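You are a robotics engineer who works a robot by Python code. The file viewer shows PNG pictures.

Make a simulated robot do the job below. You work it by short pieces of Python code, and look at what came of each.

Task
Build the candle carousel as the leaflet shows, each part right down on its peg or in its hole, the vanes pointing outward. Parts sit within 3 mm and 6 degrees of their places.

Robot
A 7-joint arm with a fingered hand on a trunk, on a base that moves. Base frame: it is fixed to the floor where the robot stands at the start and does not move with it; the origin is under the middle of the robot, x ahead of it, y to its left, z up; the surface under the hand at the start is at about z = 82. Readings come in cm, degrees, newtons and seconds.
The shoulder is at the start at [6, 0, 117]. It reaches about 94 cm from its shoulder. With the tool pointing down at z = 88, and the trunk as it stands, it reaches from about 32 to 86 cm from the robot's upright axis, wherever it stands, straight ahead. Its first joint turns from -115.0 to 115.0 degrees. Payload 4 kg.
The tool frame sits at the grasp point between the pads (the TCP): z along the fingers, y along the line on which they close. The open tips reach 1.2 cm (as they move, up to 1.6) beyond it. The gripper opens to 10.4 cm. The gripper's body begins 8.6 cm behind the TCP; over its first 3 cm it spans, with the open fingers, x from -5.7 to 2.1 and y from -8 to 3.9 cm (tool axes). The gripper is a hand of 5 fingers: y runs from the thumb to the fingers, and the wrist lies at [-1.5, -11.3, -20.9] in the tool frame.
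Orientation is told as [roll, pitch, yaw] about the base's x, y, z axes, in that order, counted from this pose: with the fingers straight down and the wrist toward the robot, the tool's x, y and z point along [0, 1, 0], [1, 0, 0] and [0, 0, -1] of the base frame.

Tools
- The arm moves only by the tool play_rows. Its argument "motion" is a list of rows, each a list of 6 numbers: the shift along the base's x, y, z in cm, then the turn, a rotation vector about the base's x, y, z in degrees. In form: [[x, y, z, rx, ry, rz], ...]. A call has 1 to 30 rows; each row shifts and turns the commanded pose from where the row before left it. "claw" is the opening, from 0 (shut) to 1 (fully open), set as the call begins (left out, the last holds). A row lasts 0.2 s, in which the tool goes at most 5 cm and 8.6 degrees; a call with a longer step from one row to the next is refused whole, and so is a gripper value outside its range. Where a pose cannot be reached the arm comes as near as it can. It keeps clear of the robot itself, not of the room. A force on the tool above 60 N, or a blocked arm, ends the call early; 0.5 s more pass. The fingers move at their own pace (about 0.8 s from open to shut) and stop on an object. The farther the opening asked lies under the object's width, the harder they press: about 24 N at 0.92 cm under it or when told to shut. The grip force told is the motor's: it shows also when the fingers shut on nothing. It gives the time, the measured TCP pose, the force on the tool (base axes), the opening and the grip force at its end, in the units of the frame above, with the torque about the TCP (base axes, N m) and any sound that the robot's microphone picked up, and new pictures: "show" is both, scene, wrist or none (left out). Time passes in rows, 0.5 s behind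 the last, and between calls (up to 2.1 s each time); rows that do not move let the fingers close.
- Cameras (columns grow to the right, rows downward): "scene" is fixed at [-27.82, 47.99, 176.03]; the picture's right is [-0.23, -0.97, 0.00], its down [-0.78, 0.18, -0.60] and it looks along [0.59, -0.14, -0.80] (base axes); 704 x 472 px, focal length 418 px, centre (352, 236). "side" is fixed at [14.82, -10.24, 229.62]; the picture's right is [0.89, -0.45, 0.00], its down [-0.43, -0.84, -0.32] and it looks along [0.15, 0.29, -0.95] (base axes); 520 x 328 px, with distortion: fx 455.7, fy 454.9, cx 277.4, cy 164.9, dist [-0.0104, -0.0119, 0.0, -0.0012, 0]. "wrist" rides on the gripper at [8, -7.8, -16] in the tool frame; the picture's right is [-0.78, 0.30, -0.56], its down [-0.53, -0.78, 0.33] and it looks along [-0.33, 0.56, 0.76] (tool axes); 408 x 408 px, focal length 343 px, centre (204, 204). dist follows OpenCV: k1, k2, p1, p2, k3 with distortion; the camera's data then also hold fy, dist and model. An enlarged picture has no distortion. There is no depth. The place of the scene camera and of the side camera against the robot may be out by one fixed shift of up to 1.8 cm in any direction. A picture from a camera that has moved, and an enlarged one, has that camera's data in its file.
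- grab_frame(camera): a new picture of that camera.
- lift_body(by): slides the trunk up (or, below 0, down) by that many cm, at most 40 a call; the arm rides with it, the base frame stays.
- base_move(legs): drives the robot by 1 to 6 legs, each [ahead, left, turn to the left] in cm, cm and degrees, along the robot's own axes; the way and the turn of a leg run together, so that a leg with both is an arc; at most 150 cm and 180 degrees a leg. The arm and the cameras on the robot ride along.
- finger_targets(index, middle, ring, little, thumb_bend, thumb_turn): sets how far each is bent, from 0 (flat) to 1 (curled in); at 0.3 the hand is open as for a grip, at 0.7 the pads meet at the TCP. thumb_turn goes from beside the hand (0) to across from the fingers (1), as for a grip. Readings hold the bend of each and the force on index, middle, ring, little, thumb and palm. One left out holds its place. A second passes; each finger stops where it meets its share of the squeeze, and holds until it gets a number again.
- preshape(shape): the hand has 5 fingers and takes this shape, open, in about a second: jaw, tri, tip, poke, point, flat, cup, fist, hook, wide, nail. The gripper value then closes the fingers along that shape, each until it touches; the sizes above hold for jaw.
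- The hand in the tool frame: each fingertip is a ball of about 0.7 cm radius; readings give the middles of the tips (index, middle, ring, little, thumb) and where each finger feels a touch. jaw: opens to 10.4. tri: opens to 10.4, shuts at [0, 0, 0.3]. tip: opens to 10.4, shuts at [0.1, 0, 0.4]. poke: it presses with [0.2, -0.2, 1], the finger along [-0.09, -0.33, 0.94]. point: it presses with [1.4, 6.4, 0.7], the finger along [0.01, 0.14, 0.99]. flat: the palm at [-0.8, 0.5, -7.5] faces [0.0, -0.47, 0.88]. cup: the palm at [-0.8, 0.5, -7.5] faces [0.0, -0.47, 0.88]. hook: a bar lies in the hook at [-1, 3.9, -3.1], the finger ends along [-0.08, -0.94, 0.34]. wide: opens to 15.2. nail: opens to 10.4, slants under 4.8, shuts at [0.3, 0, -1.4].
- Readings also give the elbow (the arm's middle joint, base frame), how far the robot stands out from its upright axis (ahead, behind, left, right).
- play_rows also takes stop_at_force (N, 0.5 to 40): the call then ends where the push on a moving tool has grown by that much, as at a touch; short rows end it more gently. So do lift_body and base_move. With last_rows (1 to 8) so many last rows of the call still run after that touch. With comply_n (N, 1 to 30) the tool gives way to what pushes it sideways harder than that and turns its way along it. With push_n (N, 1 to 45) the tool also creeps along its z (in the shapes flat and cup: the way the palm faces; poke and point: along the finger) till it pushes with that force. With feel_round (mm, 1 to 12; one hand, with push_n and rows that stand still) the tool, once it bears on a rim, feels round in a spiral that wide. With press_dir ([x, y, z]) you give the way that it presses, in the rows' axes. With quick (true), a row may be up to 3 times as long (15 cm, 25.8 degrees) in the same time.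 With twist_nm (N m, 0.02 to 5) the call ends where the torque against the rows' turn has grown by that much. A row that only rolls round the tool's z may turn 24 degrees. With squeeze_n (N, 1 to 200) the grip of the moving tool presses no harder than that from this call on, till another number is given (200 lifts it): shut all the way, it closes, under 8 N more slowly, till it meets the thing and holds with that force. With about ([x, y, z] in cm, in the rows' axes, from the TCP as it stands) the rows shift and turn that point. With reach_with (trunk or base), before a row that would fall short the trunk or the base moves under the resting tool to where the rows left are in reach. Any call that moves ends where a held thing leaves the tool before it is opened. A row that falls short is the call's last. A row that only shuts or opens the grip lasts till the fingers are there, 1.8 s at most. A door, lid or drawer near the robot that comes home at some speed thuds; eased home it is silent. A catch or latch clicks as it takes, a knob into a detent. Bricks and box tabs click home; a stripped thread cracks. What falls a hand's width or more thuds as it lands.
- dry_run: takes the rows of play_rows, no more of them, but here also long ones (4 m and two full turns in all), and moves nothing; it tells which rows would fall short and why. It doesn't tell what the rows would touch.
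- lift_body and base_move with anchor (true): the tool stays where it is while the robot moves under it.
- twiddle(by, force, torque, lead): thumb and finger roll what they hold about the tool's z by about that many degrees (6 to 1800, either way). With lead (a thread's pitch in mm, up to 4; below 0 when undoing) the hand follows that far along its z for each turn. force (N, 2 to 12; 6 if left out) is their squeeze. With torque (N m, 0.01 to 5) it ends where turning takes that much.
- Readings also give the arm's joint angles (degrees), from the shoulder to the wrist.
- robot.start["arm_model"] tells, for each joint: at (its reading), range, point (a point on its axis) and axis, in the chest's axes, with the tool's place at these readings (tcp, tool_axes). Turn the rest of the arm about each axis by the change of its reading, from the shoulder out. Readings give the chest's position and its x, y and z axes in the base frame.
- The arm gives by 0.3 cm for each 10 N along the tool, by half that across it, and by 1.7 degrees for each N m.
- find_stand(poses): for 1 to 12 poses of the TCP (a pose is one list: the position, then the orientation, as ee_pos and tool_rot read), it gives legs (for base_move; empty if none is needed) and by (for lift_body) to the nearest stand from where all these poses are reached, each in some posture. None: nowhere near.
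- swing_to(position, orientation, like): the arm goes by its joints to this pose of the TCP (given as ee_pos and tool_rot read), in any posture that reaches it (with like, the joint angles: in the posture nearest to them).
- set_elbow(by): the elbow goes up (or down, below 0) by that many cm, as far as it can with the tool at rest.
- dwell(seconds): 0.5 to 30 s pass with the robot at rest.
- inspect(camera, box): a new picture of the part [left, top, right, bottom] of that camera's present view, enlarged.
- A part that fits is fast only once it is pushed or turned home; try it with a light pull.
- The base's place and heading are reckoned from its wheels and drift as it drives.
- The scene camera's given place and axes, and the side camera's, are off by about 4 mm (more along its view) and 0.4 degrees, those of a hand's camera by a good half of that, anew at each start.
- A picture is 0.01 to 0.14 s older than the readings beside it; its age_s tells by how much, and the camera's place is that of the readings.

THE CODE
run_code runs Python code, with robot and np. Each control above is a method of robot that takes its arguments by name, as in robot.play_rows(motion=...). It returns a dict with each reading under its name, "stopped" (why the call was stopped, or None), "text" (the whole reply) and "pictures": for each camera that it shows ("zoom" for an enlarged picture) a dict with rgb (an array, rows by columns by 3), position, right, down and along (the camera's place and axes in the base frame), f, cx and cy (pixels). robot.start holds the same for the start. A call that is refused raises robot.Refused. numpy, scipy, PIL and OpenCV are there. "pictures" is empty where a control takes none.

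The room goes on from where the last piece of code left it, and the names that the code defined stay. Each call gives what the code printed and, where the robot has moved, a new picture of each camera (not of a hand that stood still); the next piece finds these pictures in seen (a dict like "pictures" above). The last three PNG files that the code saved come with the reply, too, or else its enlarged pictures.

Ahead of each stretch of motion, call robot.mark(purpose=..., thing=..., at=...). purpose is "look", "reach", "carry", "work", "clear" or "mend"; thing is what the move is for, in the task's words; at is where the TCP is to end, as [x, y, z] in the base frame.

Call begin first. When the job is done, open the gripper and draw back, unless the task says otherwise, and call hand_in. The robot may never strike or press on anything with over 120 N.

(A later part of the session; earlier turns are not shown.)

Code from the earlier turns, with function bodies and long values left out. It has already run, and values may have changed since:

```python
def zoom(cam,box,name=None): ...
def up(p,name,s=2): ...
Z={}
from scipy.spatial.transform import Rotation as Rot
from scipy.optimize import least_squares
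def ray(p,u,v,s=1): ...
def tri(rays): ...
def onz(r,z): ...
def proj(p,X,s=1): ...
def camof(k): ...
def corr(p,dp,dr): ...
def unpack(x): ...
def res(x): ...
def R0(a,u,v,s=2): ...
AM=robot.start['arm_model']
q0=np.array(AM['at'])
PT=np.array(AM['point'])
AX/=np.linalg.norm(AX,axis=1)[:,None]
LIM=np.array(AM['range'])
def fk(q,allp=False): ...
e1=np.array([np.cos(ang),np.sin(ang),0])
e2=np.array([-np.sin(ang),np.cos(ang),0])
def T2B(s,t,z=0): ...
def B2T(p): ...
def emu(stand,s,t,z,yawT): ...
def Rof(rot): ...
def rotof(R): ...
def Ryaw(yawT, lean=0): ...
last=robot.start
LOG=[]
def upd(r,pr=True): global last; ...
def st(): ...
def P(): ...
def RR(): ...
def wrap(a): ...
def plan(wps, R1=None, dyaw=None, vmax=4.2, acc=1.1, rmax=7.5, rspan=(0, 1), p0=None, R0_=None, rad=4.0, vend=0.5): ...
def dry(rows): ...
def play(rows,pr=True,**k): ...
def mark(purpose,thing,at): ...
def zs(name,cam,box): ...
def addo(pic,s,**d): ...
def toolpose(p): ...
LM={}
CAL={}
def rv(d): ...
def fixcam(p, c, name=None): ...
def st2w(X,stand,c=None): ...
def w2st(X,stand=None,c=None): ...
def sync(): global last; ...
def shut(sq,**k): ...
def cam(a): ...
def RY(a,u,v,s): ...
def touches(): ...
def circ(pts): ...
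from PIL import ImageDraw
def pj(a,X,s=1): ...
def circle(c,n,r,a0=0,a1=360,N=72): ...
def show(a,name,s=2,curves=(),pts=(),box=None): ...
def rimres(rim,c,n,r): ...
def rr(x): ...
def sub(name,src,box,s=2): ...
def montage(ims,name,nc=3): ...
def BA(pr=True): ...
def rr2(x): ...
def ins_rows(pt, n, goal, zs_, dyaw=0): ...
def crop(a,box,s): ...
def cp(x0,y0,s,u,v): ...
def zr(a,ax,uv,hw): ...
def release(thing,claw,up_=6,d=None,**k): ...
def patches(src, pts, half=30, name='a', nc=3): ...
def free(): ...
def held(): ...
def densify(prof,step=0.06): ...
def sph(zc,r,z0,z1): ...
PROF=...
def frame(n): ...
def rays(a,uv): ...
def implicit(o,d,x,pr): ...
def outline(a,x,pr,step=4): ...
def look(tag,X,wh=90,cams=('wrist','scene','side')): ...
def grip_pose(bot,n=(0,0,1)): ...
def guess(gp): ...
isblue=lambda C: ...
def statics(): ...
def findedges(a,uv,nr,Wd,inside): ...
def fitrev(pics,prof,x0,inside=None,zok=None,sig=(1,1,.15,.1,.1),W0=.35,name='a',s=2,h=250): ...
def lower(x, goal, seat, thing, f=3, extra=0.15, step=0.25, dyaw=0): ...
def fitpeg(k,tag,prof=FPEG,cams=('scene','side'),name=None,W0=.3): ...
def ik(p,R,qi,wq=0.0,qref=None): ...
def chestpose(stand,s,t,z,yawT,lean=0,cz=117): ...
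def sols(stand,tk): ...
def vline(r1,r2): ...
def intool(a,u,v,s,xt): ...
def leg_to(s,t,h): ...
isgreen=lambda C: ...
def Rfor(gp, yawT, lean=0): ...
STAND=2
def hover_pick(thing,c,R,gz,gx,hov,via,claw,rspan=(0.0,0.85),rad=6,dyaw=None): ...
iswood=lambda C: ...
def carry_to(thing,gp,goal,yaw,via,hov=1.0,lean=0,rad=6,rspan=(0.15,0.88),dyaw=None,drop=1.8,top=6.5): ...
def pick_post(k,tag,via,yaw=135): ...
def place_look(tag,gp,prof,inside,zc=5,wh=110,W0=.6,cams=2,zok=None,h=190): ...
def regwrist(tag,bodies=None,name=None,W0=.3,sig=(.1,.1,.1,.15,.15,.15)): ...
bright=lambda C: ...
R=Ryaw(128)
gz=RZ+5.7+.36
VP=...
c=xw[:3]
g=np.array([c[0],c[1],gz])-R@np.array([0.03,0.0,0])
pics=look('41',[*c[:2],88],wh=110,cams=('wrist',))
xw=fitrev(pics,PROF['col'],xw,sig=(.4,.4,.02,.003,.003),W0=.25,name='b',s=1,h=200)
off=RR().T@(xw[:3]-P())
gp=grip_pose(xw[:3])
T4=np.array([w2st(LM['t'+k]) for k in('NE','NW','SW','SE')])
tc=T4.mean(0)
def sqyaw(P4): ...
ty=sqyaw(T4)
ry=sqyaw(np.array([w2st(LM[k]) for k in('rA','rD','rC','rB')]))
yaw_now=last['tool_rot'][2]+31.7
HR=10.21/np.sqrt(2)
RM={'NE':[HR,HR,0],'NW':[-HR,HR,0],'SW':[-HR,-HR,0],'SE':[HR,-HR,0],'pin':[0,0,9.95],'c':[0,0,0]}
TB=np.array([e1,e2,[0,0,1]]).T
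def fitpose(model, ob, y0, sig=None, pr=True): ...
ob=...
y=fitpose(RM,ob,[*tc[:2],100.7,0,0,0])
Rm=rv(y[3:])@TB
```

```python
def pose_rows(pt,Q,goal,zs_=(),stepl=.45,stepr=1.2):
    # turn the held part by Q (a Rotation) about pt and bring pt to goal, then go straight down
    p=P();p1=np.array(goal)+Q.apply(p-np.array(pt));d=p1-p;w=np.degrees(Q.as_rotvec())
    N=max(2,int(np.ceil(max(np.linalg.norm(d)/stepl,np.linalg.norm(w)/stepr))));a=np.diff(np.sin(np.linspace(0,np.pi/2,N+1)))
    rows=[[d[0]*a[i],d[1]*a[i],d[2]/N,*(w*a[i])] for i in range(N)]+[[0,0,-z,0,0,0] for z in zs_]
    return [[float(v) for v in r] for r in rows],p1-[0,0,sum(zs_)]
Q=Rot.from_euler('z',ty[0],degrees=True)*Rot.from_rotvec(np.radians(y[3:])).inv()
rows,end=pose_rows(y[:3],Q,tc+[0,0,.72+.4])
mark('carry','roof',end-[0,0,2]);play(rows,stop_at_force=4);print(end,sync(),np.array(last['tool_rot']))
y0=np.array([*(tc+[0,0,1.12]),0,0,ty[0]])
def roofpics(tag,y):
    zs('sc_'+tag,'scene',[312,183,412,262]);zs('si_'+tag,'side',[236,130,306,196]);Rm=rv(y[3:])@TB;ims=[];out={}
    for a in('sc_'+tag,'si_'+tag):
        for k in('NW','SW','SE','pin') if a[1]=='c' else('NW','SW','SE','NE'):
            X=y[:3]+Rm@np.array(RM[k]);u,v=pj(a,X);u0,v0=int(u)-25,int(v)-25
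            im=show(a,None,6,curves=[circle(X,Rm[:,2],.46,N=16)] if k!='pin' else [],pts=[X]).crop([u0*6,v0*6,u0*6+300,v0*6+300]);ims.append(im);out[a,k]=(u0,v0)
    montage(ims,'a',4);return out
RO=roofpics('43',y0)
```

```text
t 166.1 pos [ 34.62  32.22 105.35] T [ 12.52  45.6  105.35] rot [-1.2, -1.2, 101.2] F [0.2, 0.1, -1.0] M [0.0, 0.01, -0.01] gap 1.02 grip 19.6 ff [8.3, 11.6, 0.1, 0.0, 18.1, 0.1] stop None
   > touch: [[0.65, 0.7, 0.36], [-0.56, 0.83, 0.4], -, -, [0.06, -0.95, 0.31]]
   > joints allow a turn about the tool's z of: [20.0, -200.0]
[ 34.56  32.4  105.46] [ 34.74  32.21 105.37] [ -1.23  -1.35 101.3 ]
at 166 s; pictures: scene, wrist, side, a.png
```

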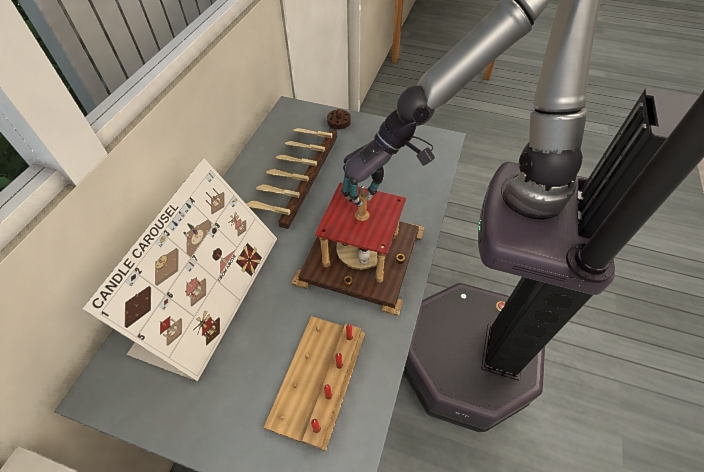

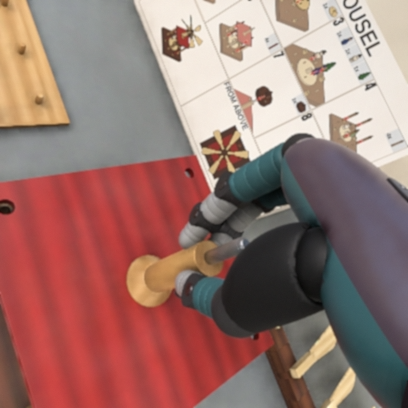

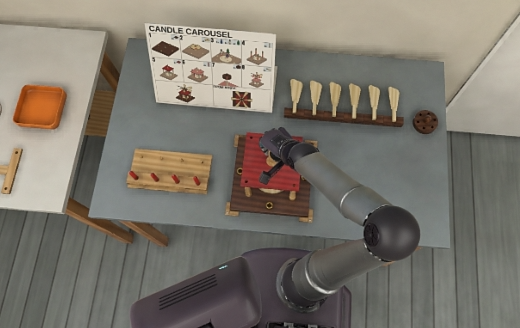

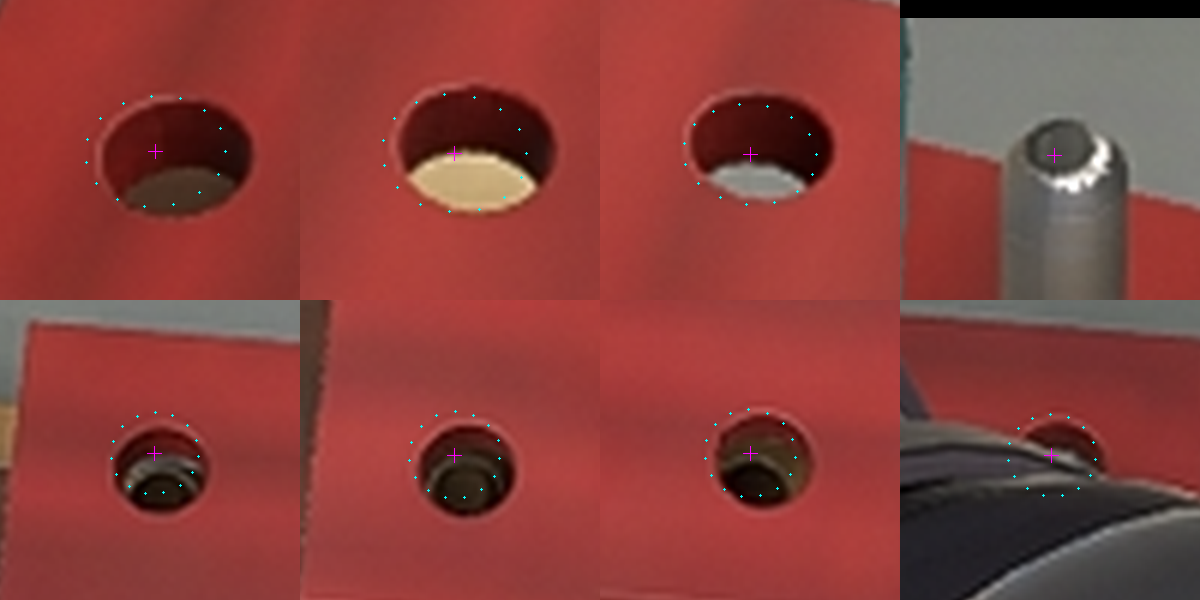

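```python
def fromp(RO,a,d): return (1,{k:(RO[a,k][0]+u/6,RO[a,k][1]+v/6) for k,(u,v) in d.items()},.02)
ob={'sc_43':fromp(RO,'sc_43',dict(NW=(177,157),SW=(176,149),SE=(162,146),pin=(160,146))),'si_43':fromp(RO,'si_43',dict(NW=(160,170),SW=(167,170),SE=(164,160),NE=(162,163)))}
y=fitpose(RM,ob,y0);Rm=rv(y[3:])@TB
for k,q in zip(('NE','NW','SW','SE'),T4): print(k,y[:3]+Rm@(np.array(RM[k])-[0,0,.72])-q)
```

```text
pose [34.66 32.14 99.24 -0.3   0.15  0.11] sd [0.01 0.01 0.02 0.1  0.17 0.06] max res 0.04 {}
NE [ 0.06 -0.06  0.29]
NW [ 0.01 -0.14  0.29]
SW [ 0.06 -0.19  0.37]
SE [ 0.06 -0.11  0.38]
at 166 s; pictures: none, as the robot has not moved
```

```python
Q=Rot.from_euler('z',ty[0],degrees=True)*Rot.from_rotvec(np.radians(y[3:])).inv()
rows,end=pose_rows(y[:3],Q,tc+[0,0,.72+.15],[.2,.2,.25,.28,.28,.28,.25,.2,.1])
p0=P();mark('carry','roof',end+[0,0,.3]);play(rows,stop_at_force=5);print(end,sync(),np.array(last['tool_rot']))
y0=np.array([*tc[:2],y[2]+P()[2]-p0[2],0,0,ty[0]]);print(y0)
zs('sc_44','scene',[305,183,420,285]);up(Z['sc_44'],'b',2)
```

```text
t 169.0 pos [ 34.54  32.48 103.58] T [ 12.32  45.78 103.58] rot [-1.6, -1.6, 100.7] F [0.3, -0.4, -1.0] M [0.03, -0.03, 0.01] gap 1.13 grip 20.2 ff [10.0, 13.1, 0.0, 0.0, 19.4, 0.0] stop stopped in row 11: the force on the tool changed by as much as was asked; the commanded pose now lies on the row's line, as far along as the tool got
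   > touch: [[0.6, 0.71, 0.27], [-0.62, 0.76, 0.51], -, -, [-0.02, -1.06, 0.27]]
   > joints allow a turn about the tool's z of: [10.0, -200.0]
   > stopped in row 11: the force on the tool changed by as much as was asked; the commanded pose now lies on the row's line, as far along as the tool got
[ 34.68  32.3  103.15] [ 34.54  32.47 103.42] [ -1.56  -1.59 100.97]
[34.62 32.26 97.28  0.    0.   -0.15]
at 169 s; pictures: scene, wrist, side, b.png
```

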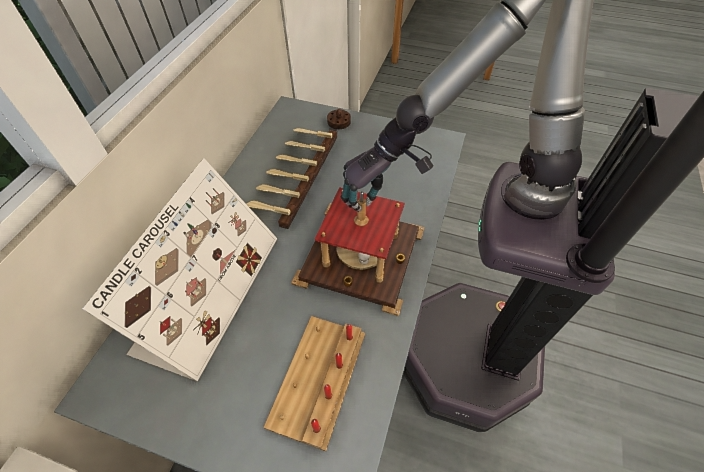

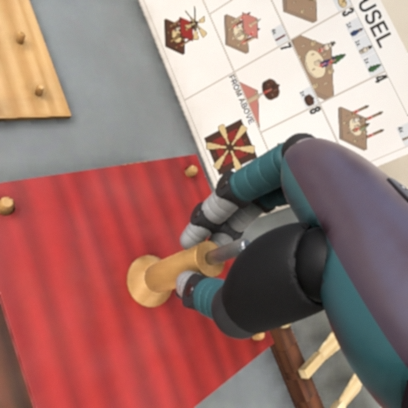

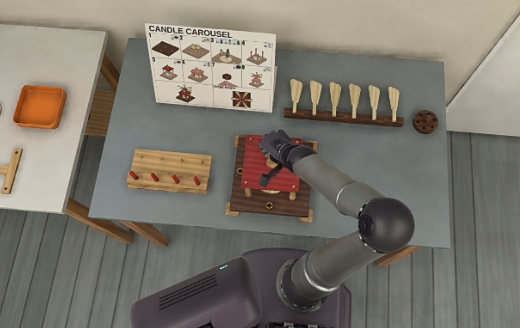

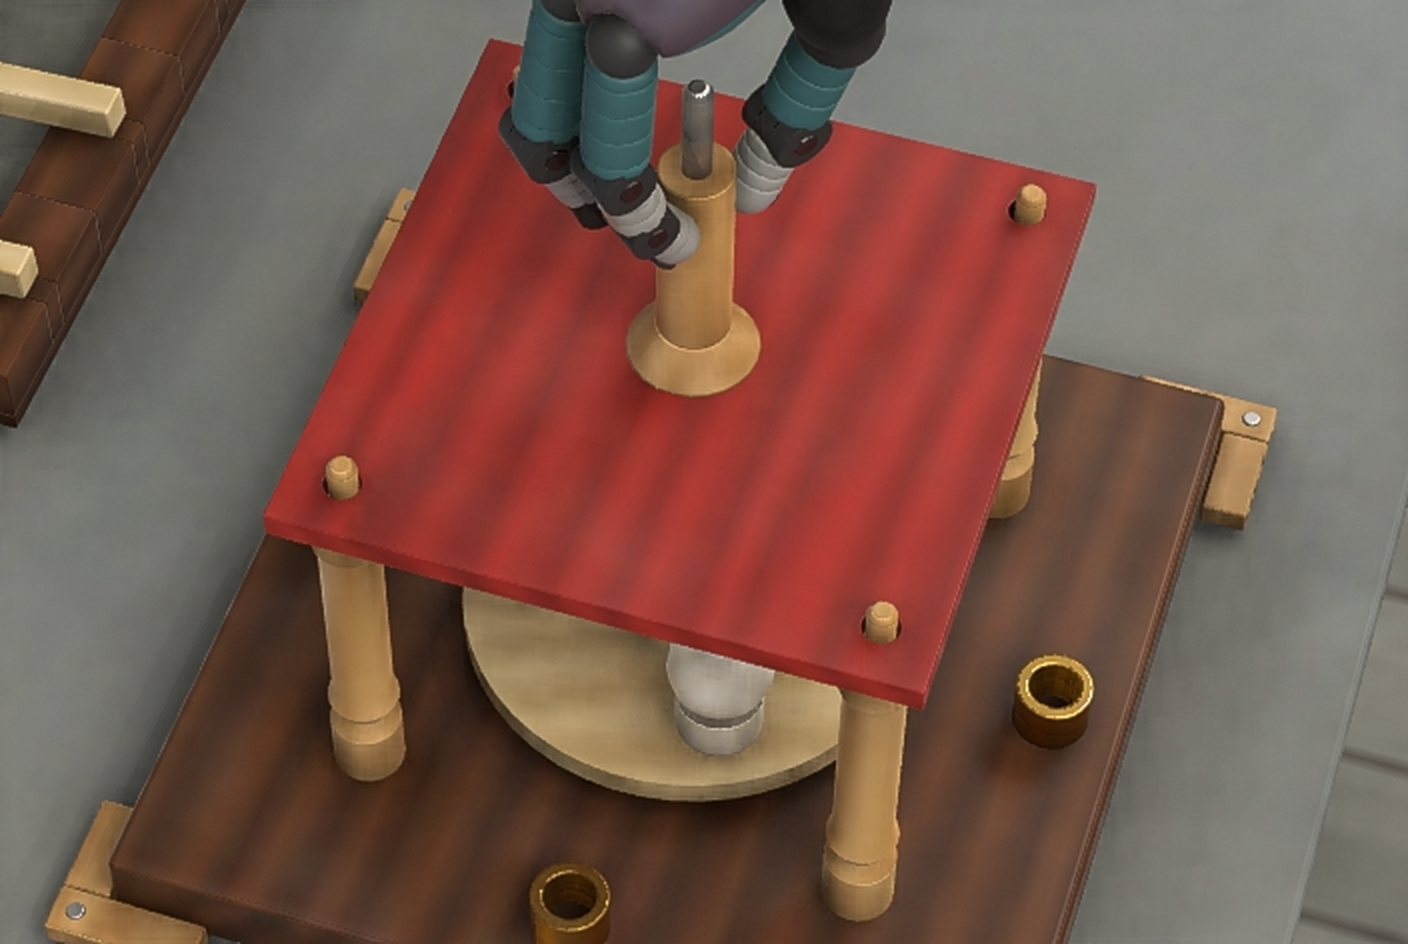

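```python
release('roof',0.40,6.5)
zs('sc_45','scene',[305,183,420,285]);zs('si_45','side',[236,130,306,196])
isred=lambda C:(C[...,0]>C[...,1]*2.1)&(C[...,0]>45)
RO=roofpics('45b',y0)
PROF['candle']=[(0,.7),(7.05,.7),(7.75,.2)]
for k in('w1','w2'):
    x=fitrev(['w26b','sc_p26','si_p26'],PROF['candle'],[*w2st(LM[k])[:2],83.0,0,0],inside=isred,zok=lambda a,z:z>1.9,sig=(.3,.3,.2,.02,.02),W0=.2,name='b' if k=='w1' else None,h=200)
print([np.linalg.norm(onz(RY('w6a',u,v,1),LM['cupW'][2])-onz(RY('w6a',217,182,1),LM['cupW'][2])) for u,v in[(156,165),(190,127),(279,200),(245,237)]])
```

```text
t 171.5 pos [ 34.51  32.34 110.  ] T [ 12.37  45.65 110.  ] rot [-1.6, -1.6, 100.7] F [-1.1, -0.4, 0.1] M [0.0, -0.04, -0.01] gap 4.2 grip 0.1 ff [0.1, 0.0, 0.0, 0.0, 0.0, 0.0] stop None
   > joints allow a turn about the tool's z of: [20.0, -190.0]
fit [11.18 40.9  83.08] tilt [-0.3  -0.15] sd [0.03 0.03 0.03] [0.31 0.27] [('w26b', 64), ('sc_p26', 33), ('si_p26', 19)] dil [-0.01 -0.01 -0.01] cost 16.9
fit [ 5.2  44.58 83.04] tilt [-0.1  -0.23] sd [0.02 0.02 0.03] [0.25 0.24] [('w26b', 70), ('sc_p26', 32), ('si_p26', 21)] dil [-0.   -0.01 -0.02] cost 14.9
[np.float64(0.7177478537368324), np.float64(0.759448908471031), np.float64(0.7589203100809035), np.float64(0.7577693956650634)]
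at 172 s; pictures: scene, wrist, side, a.png, b.png
```

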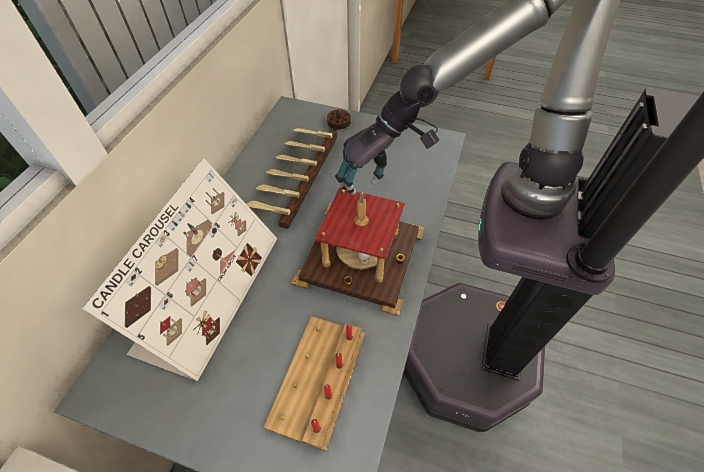

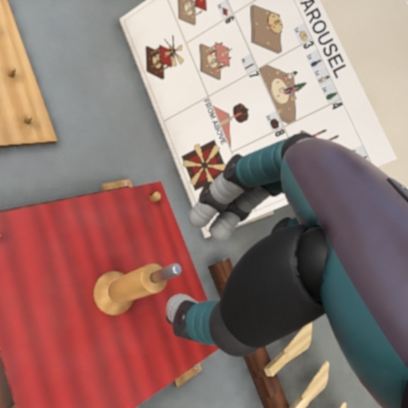

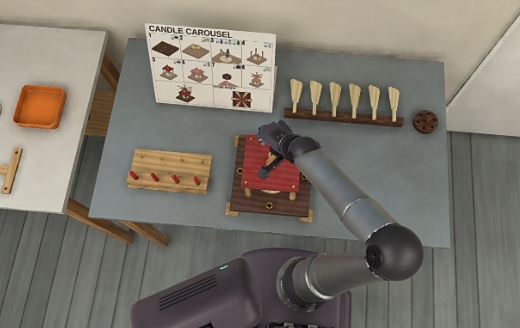

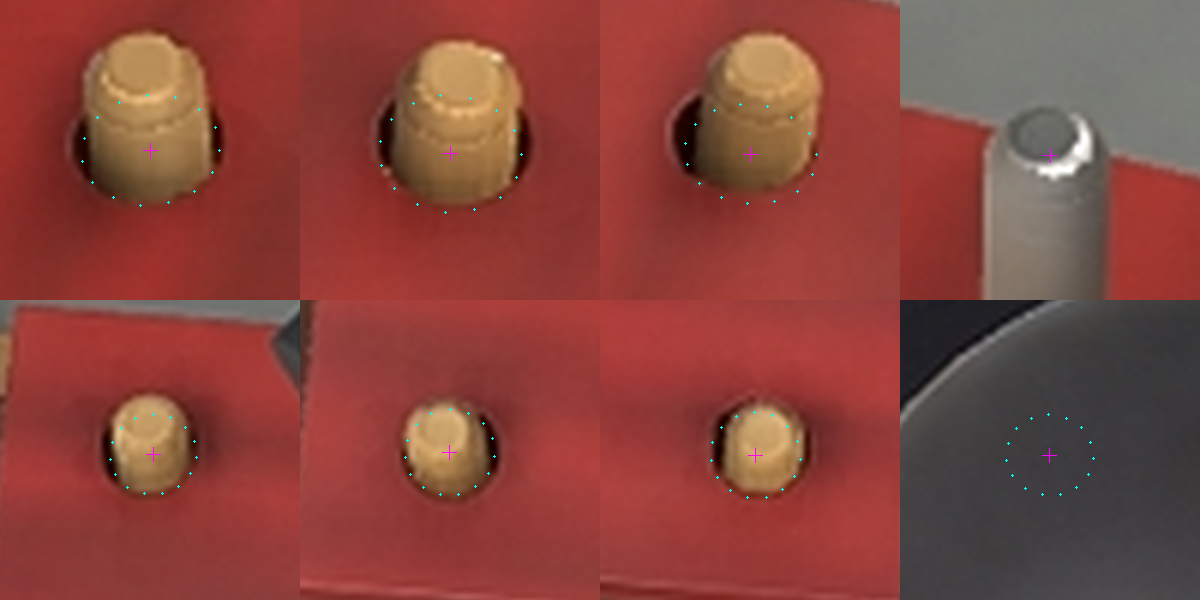

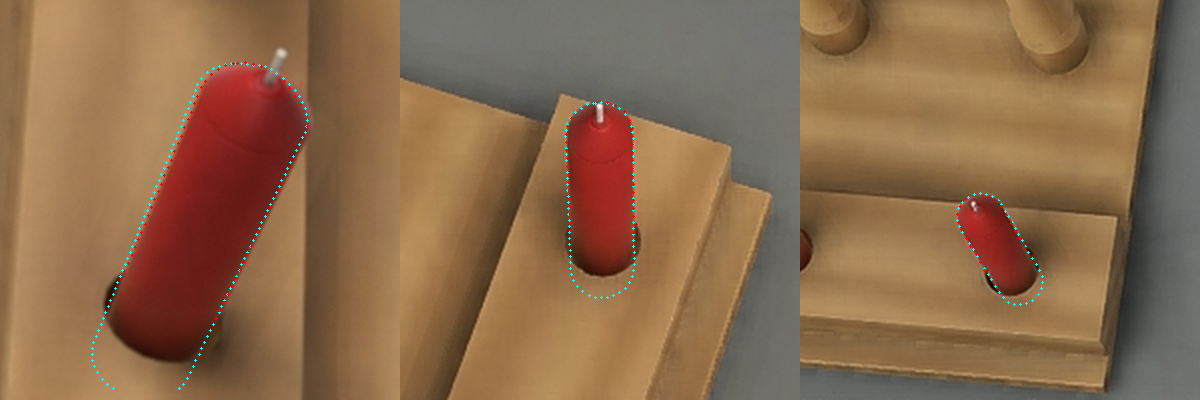

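```python
PROF['candle']=[(0,.685),(7.05,.685),(7.75,.2)];CZ=83.05;LEAN=18;GH=6.1
def pick_candle(k,tag,via,yaw,dyaw=None,rspan=(0.05,0.85)):
    R=Ryaw(yaw,LEAN);c=w2st(LM[k]);o3=np.array([0.02,0.08,0.38]);g=np.array([c[0],c[1],CZ+GH])-R@o3;tgt=g+[0,0,4.0];sync()
    rows=plan(via+[tgt+[0,0,3],tgt],R,rad=6,vmax=4.0,acc=0.9,vend=0.3,rspan=rspan,dyaw=dyaw);t=robot.dry_run(motion=rows[:30])['text'];assert 'every row' in t,t
    mark('reach','candle',g);play(rows,claw=0.33);print('hover',tgt,sync(),np.array(last['tool_rot']),last['joint angles'],last['elbow'])
    pics=look(tag,[*c[:2],88],wh=80,cams=('wrist',));zk=lambda a,z:z>1.9
    xw=fitrev(pics,PROF['candle'],[*c[:2],CZ,0,0],inside=isred,zok=zk,sig=(.4,.4,.03,.004,.004),W0=.4,name=None)
    d=xw[:2]+xw[3:]*GH-c[:2];print('seen off by',d);assert np.linalg.norm(d)<.5
    g=g+np.array([*(0.85*d),0]);sync()
    play(plan([g+[0,0,2.2],g],R,vmax=1.4,acc=0.5,vend=0.25,rad=1.2),pr=False);print(g,sync());assert free(),last['text']
    pics=look(tag+'b',[*c[:2],88],wh=80,cams=('wrist',))
    xw=fitrev(pics,PROF['candle'],xw,inside=isred,zok=zk,sig=(.4,.4,.03,.004,.004),W0=.25,name='b',s=1,h=200)
    off=RR().T@(xw[:3]+GH*np.array([*xw[3:],1])-P());print('in tool',off);assert np.hypot(off[0]-o3[0],off[1]-o3[1])<.25
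    shut(9);sync()
    pics=look(tag+'c',[*c[:2],88],wh=80,cams=('wrist',))
    xw=fitrev(pics,PROF['candle'],xw,inside=isred,zok=zk,sig=(.2,.2,.03,.03,.03),W0=.3,name='c',s=1,h=200)
    return grip_pose(xw[:3],[*xw[3:],1])
gp=pick_candle('w1','46',[P()+[0,0,1.5]-5*e1,T2B(-9,41.5,108)],210)
```

```text
t 175.4 pos [11.26 40.95 93.5 ] T [-11.94  40.76  93.5 ] rot [18.1, 0.1, 178.1] F [0.5, -0.5, -0.6] M [0.0, -0.01, -0.01] gap 3.28 grip 0.0 ff [0.0, 0.2, 0.0, 0.1, 0.0, 0.1] stop None
   > joints allow a turn about the tool's z of: [240.0, -80.0]
hover [11.26 41.01 93.51] [11.13 40.95 93.37] [ 18.14  -0.22 178.27] [2.6, 77.9, 67.6, 80.1, -29.8, 62.3, -59.4] [44.38, 23.6, 124.62]
fit [11.11 41.04 83.05] tilt [-0.01 -0.02] sd [0.04 0.02 0.03] [0.23 0.19] [('w46', 21)] dil [0.] cost 0.2
seen off by [-0.07  0.17]
[11.2  41.15 89.51] [11.28 41.3  89.61]
fit [11.16 41.2  83.05] tilt [-0.   -0.01] sd [0.04 0.02 0.03] [0.22 0.18] [('w46b', 37)] dil [0.] cost 0.5
in tool [-0.04  0.12  0.47]
t 179.3 pos [11.21 41.12 89.75] T [-12.07  40.88  89.75] rot [18.0, -0.1, 178.3] F [-0.2, 1.7, 0.0] M [0.03, 0.07, 0.01] gap 0.43 grip 9.5 ff [4.3, 5.8, 0.0, 0.1, 8.4, 0.0] stop None
   > mean force: [-0.27, 0.18, -0.07]
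   > touch: [[0.63, 0.43, 0.25], [-0.43, 0.66, 0.91], -, -, [0.09, -0.71, 0.25]]
   > joints allow a turn about the tool's z of: [250.0, -90.0]
[[ 0.85  0.82  0.41]
 [-0.78  0.89  0.48]
 [ 0.07 -1.18  0.29]]
fit [11.23 41.07 83.05] tilt [0.84 0.04] sd [0.14 0.05 0.03] [1.17 0.45] [('w46c', 31)] dil [-0.02] cost 6.1
at 179 s; pictures: scene, wrist, side, b.png, c.png
```

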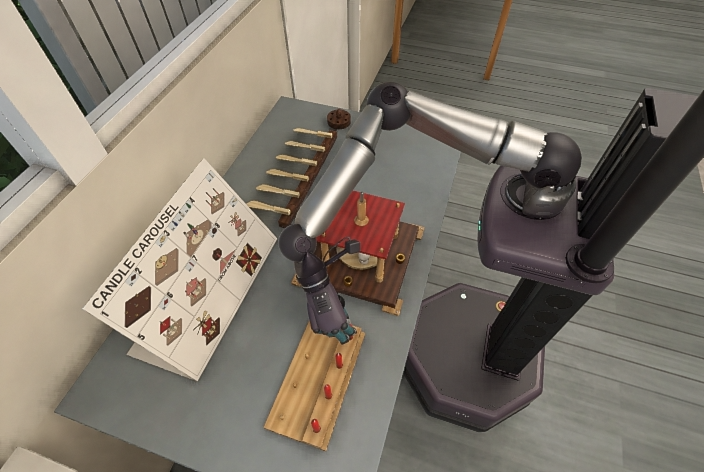

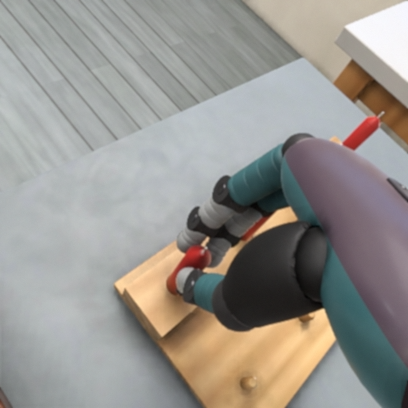

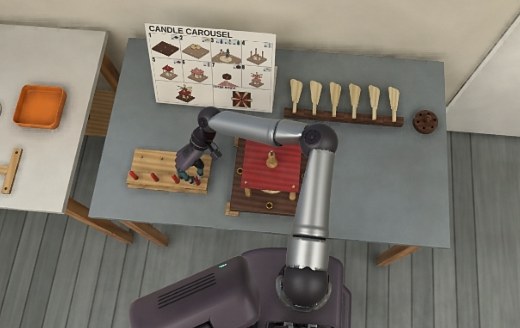

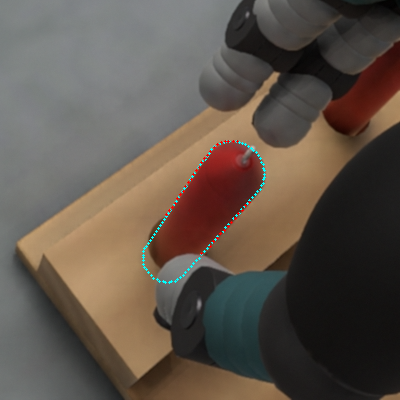

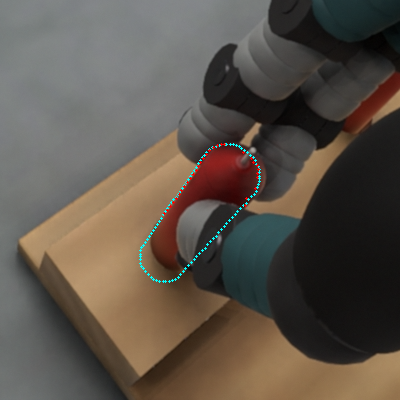

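```python
def rod(a,t):
    K=np.array([[0,-a[2],a[1]],[a[2],0,-a[0]],[-a[1],a[0],0]]);return np.eye(3)+np.sin(t)*K+(1-np.cos(t))*K@K
TCP0=np.array(AM['tcp']);TA0=np.array(AM['tool_axes']).T
def fkj(q):
    R=np.eye(3);t=np.zeros(3);pts=[];ax=[]
    for i in range(7):
        pts.append(R@PT[i]+t);ax.append(R@AX[i]);Ri=rod(AX[i],np.radians(q[i]-q0[i]));t=t+R@(PT[i]-Ri@PT[i]);R=R@Ri
    p=R@TCP0+t;pts=np.array(pts);ax=np.array(ax);J=np.vstack([np.cross(ax,p-pts).T,ax.T]);return p,R@TA0,J,pts
Qs=[]
for l in LOG:
    q=np.array(l['joint angles'])
    if not Qs or np.abs(q-Qs[-1]).max()>6: Qs.append(q)
Qs=np.array(Qs);Ns=np.array([np.linalg.svd(fkj(q)[2])[2][-1] for q in Qs]);print(len(Qs))
A=np.c_[Ns*np.radians(Qs),Ns];u,s_,vt=np.linalg.svd(A);print(s_);print(vt[-1],vt[-2])
# minimum-motion test: how much of each joint step lies along the null direction
for a,b in zip(Qs[:-1],Qs[1:]):
    if np.abs(a-b).max()<25:
        n=np.linalg.svd(fkj((a+b)/2)[2])[2][-1];print(round(float(n@(b-a)),1),round(float(np.linalg.norm(b-a)),1),end=' | ')
```

```text
42
[6.84 2.26 1.77 0.87 0.67 0.48 0.37 0.21 0.17 0.1  0.03 0.02 0.   0.  ]
[ 0.    0.   -0.   -0.27  0.    0.    0.   -0.   -0.    0.    0.96  0.   -0.    0.  ] [ 0.   -0.   -0.    0.96  0.    0.   -0.    0.    0.    0.    0.27  0.   -0.    0.  ]
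-0.6 11.3 | -0.5 13.0 | -0.4 13.7 | -0.2 12.2 | 2.2 25.6 | -0.1 20.2 | -0.1 13.1 | 1.5 8.7 | -1.2 17.6 | 7.4 32.0 | -0.2 20.8 | -0.7 11.0 | -0.5 15.2 | -0.1 16.1 | 0.2 33.4 | -0.3 12.6 | 0.3 10.4 | 0.0 19.7 | -0.5 10.4 | 0.3 15.0 | -0.6 16.9 | 0.2 34.1 |
at 179 s; pictures: none, as the robot has not moved
```

```python
def chest():
    return np.array(last['chest position']),np.array(last['chest axes']).T
def sim(rows,q=None,sub_=4):
    q=np.array(last['joint angles'] if q is None else q,float);cp_,C=chest();p,R,_,_=fkj(q);out=[q.copy()]
    for r in rows:
        r=np.array(r)
        for k in range(sub_):
            p=p+C.T@r[:3]/sub_;R=rv(C.T@r[3:]/sub_)@R
            for it in range(2):
                a,b,J,_=fkj(q);e=np.concatenate([p-a,Rot.from_matrix(R@b.T).as_rotvec()*30]);J=J*np.array([1,1,1,30,30,30])[:,None]
                q=q+np.degrees(J.T@np.linalg.solve(J@J.T+1e-2*np.eye(6),e))
        out.append(q.copy())
    return np.array(out)
def swivel(q,dz):
    q=np.array(q,float);p,R,_,pts=fkj(q);z1=pts[3][2]+dz
    for i in range(200):
        a,b,J,pts=fkj(q);n=np.linalg.svd(J)[2][-1];d=fkj(q+n)[3][3][2]-pts[3][2]
        if abs(z1-pts[3][2])<.3 or abs(d)<.01: break
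        q=q+n*np.sign(d*(z1-pts[3][2]))*1.0
        a,b,J,_=fkj(q);q=q+np.degrees(np.linalg.pinv(J)@np.concatenate([p-a,Rot.from_matrix(R@b.T).as_rotvec()]))
    return q
OBST=[(np.array([*tc[:2],107.4]),0.4)]+[(np.array([*q_[:2],98.2]),1.2) for q_ in T4]
def report(Q):
    cp_,C=chest();worst=1e9
    for q in Q:
        pts=fkj(q)[3]@C.T+cp_
        for a,b in((pts[1],pts[3]),(pts[3],pts[5]),(pts[5],pts[6])):
            for X,r in OBST:
                u=np.clip((X-a)@(b-a)/((b-a)@(b-a)),0,1);worst=min(worst,np.linalg.norm(a+u*(b-a)-X)-r-5)
    print('end',Q[-1].round(),'elbow',B2T(pts[3]).round(),'least limit margin',np.minimum(Q-LIM[:,0],LIM[:,1]-Q).min(0).round(),'max step',np.abs(np.diff(Q,axis=0)).max().round(),'arm clearance %.1f'%worst)
l0=LOG[-4];Q=sim(plan([np.array(l0['ee_pos'])+[0,0,1.5]-5*e1,T2B(-9,41.5,108),np.array(LOG[-3]['ee_pos'])+[0,0,3],LOG[-3]['ee_pos']],Rof(LOG[-3]['tool_rot']),p0=l0['ee_pos'],R0_=Rof(l0['tool_rot']),rad=6,rspan=(.05,.85)),l0['joint angles']);report(Q);print(LOG[-3]['joint angles'])
goal=w2st(LM['cupW']);R=Ryaw(270,LEAN);tgt=goal+[0,0,.8]-R@gp[0]
rows=plan([P()+[0,0,7.5],tgt+[0,0,1.5]-3*e1,tgt],R,rad=4,rspan=(.2,.85));dry(rows)
for dz in(0,8,14): report(sim(rows+[[0,0,-2.3,0,0,0]],swivel(last['joint angles'],dz)))
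```

```text
end [  2.  78.  68.  80. -30.  63. -59.] elbow [ 25.  43. 124.] least limit margin [ 38.  41.  55.  26. 134.  49. 113.] max step 7.0 arm clearance 6.5
[2.6, 77.9, 67.6, 80.1, -29.8, 62.3, -59.4]
dry 13 every row is in reach
fingertips at the last pose, as now bent (base frame): [[25.7, 36.6, 93.5], [24.3, 37.5, 92.9], [21.9, 40.7, 99.0], [21.0, 41.5, 99.1], [26.0, 38.9, 93.3]]
end [   0.   82.   67.   71.  -46.  101. -109.] elbow [ 24.  44. 122.] least limit margin [108.  73.  76.  65. 118.  11.  63.] max step 7.0 arm clearance 3.9
end [  -8.   69.   44.   71.  -27.   92. -121.] elbow [ 19.  42. 130.] least limit margin [100.  82. 101.  65. 137.  19.  51.] max step 7.0 arm clearance 6.0
end [ -31.   61.    2.   71.    6.   88. -143.] elbow [  8.  35. 134.] least limit margin [ 79.  72. 144.  65. 123.  22.  29.] max step 6.0 arm clearance 6.0
at 179 s; pictures: scene, wrist, side
```

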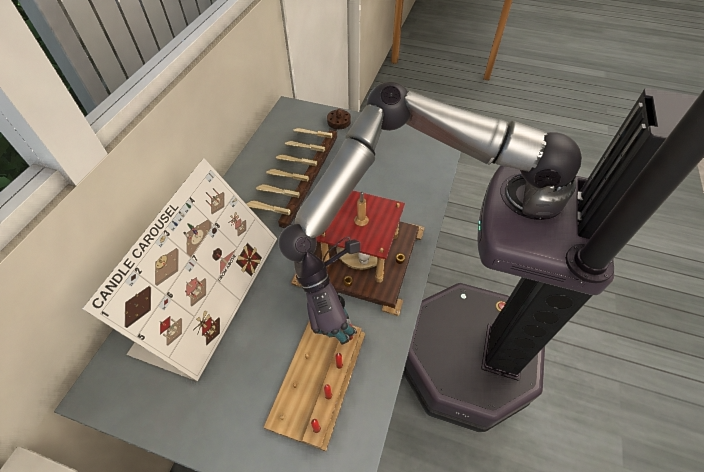

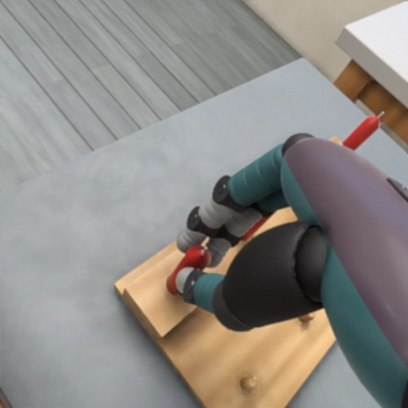

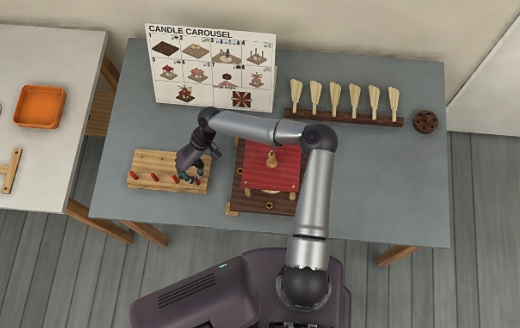

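```python
def go(rows,purpose,thing,at,**k):
    t=robot.dry_run(motion=rows[:30])['text'];assert 'every row' in t,t
    report(sim(rows));mark(purpose,thing,at);play(rows,**k);print('now',sync(),np.array(last['tool_rot']),last['joint angles'])
rows=plan([P()+[0,0,7.5],tgt+[0,0,1.5]-3*e1,tgt],R,rad=4,rspan=(.2,.85),vmax=3,acc=.6,vend=.25)
go(rows,'carry','candle',tgt-[0,0,2.3])
x0=guess(gp);pics=look('47',x0[:3]+[0,0,2],wh=60)
montage([show(pics[0],None,2),show(pics[1],None,2).crop([400,150,1000,750]),show(pics[2],None,2).crop([300,30,750,630])],'a',3) if 0 else None
show(pics[0],'a',2,[circle(goal,[0,0,1],1.11)]);montage([show(pics[1],None,1),show(pics[2],None,1)],'b',2)
```

```text
end [   1.   79.   68.   72.  -45.  103. -109.] elbow [ 25.  44. 124.] least limit margin [108.  73.  76.  65. 119.  11.  63.] max step 7.0 arm clearance 3.9
t 182.9 pos [25.3  37.99 93.61] T [ 1.56 45.62 93.61] rot [17.7, 0.2, -122.0] F [-0.4, 0.4, 0.0] M [0.03, -0.01, 0.02] gap 0.36 grip 8.9 ff [4.5, 4.7, 0.0, 0.0, 8.8, 0.0] stop None
   > touch: [[0.58, 0.47, 0.29], [-0.43, 0.41, 0.98], -, -, [0.11, -0.7, 0.37]]
   > joints allow a turn about the tool's z of: [120.0, -70.0]
now [25.59 37.8  93.43] [  17.73    0.12 -121.81] [1.1, 79.3, 67.4, 72.1, -44.4, 102.0, -108.8]
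at 183 s; pictures: scene, wrist, side, a.png, b.png
```

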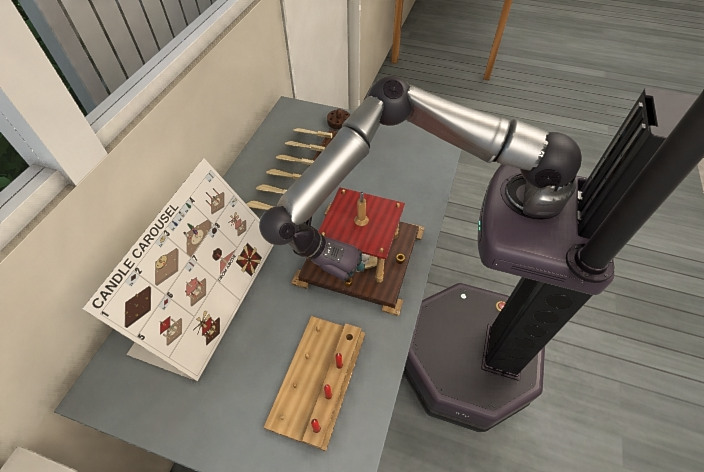

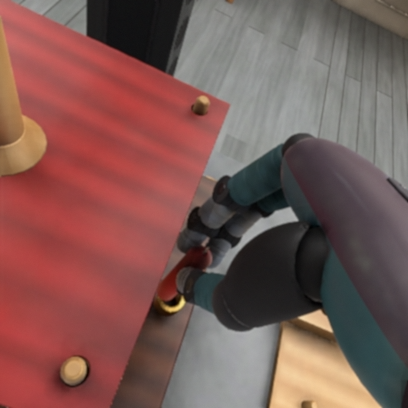

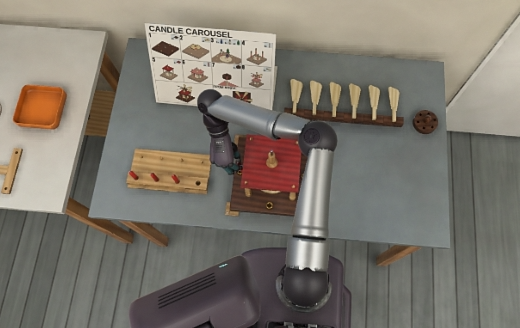

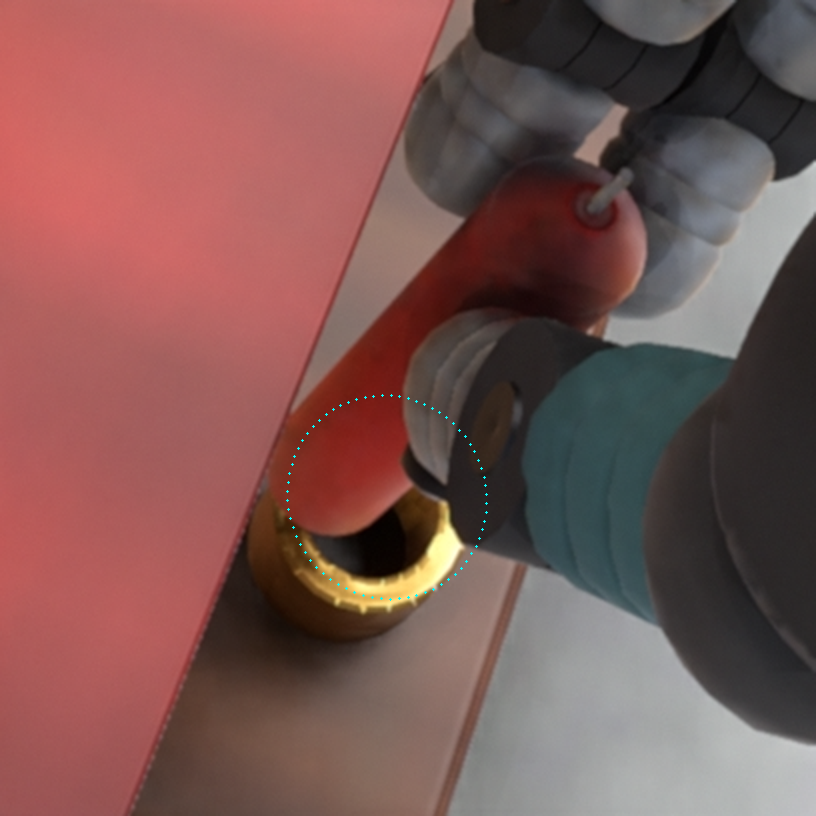

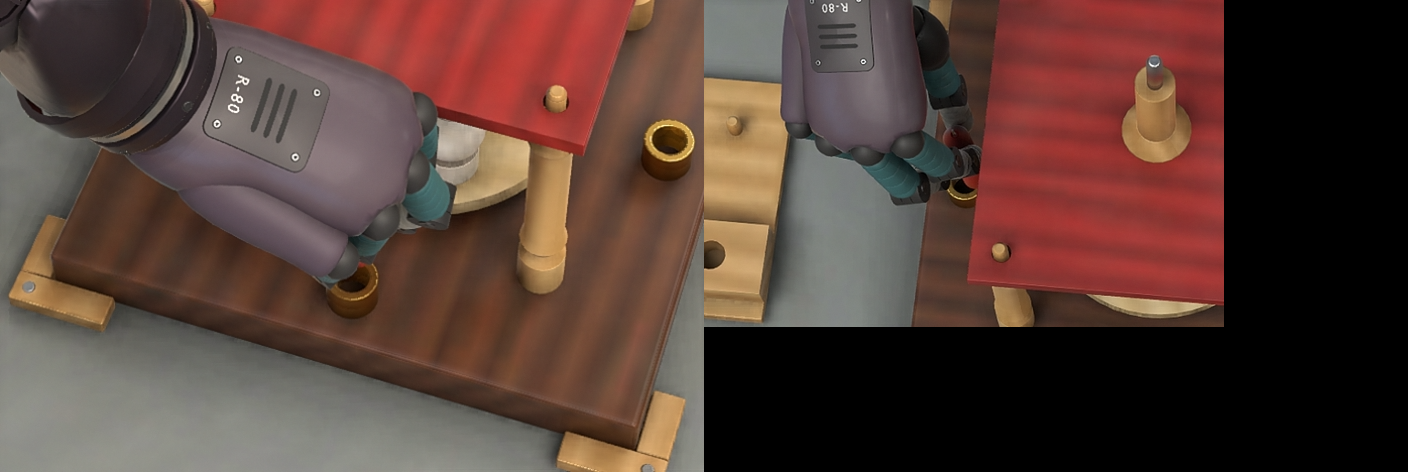

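```python
def regman(tag,pts=(),rims=(),sig=(.15,.15,.12,.15,.15,.2)):
    pid='w'+tag
    def res(y):
        CAL['pn'][pid]=y;r=[y/sig]
        for a,k,uv,s in pts:
            X=w2st(LM[k]) if isinstance(k,str) else np.array(k);dep=(st2w(X,STAND)-cam(a)['position'])@cam(a)['along'];r.append((pj(a,X,s)-uv)/s*dep/Z[a]['f']/.07)
        for a,k,rad,l,s in rims:
            X=w2st(LM[k]) if isinstance(k,str) else np.array(k);r.append(np.array([np.linalg.norm(onz(RY(a,u,v,s),X[2])-X)-rad for u,v in l])/.02)
        return np.concatenate(r)
    sol=least_squares(res,np.zeros(6));print('wrist pose',sol.x,'res',res(sol.x)[6:].round(1))
zs('w47_f','wrist',[0,0,408,408])['pose_id']='w47'
regman('47',[('w47_f','tNW',(72,373),1),('w47_f','tSW',(203,101),1)],[('w47','cupW',1.11,[(277,520),(300,580),(335,602),(380,611),(420,598),(455,565)],2),('w47','cupW',.755,[(313,548),(335,569),(370,578),(405,570),(430,545),(440,510)],2)])
x0=guess(gp);x=fitrev(['w47'],PROF['candle'],x0,inside=lambda C:(C[...,0]>C[...,1]*1.5)&(C[...,0]>40),sig=(.5,.5,.08,.1,.1),W0=.4,name=None)
x=fitrev(['w47'],PROF['candle'],x,inside=lambda C:(C[...,0]>C[...,1]*1.5)&(C[...,0]>40),sig=(.5,.5,.08,.1,.1),W0=.15,name='a',h=300);print(x0,goal)
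n=np.array([*x[3:],1]);n/=np.linalg.norm(n)
show('w47',None,2,[circle(goal,[0,0,1],1.11),circle(goal,[0,0,1],.755)],[x[:3]+7.75*n,x[:3]+8.5*n]).crop([200,100,700,700]).save('b.png')
```

```text
wrist pose [-0.18 -0.11  0.11  0.06 -0.02 -0.12] res [ 0.8 -1.8  0.6 -0.8 -2.7  0.2 -1.  -0.4 -0.9 -0.6  1.7  1.3  0.   0.  -0.1  0.4]
fit [25.98 37.59 86.88] tilt [-3.69  0.66] sd [0.03 0.02 0.08] [0.31 0.25] [('w47', 79)] dil [0.01] cost 2.4
fit [25.99 37.6  86.88] tilt [-3.69  0.69] sd [0.03 0.02 0.08] [0.31 0.25] [('w47', 78)] dil [0.01] cost 2.2
[25.76 37.7  86.87  0.01  0.01] [25.46 37.93 86.25]
at 183 s; pictures: a.png, b.png
```

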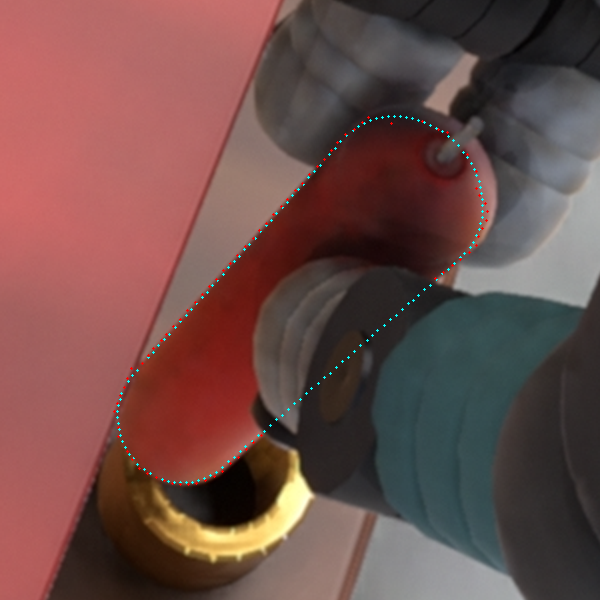

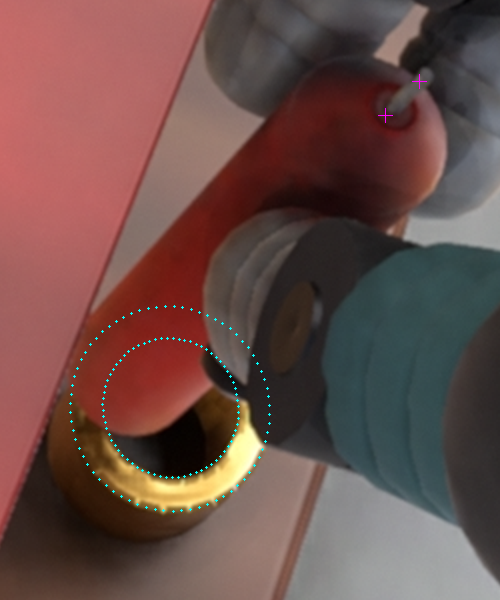

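```python
def ovl(a,x,prof,s,h,extra=()):
    o=outline(a,x,densify(prof),3);n=np.array([*x[3:],1]);n/=np.linalg.norm(n);im=show(a,None,s,extra,[x[:3]+7.75*n,x[:3]+8.5*n]);d=ImageDraw.Draw(im)
    for u,v in o[0]*s: d.ellipse([u-1.5,v-1.5,u+.5,v+.5],fill=(0,255,255))
    c=((o[0].min(0)+o[0].max(0))/2*s).astype(int);print(a,'crop origin',c-h);return im.crop([c[0]-h,c[1]-h,c[0]+h,c[1]+h])
montage([ovl('sc_47',x,PROF['candle'],4,330),ovl('si_47',x,PROF['candle'],7,330)],'a',2)
```

```text
sc_47 crop origin [1091  528]
si_47 crop origin [1503  775]
at 183 s; pictures: a.png
```

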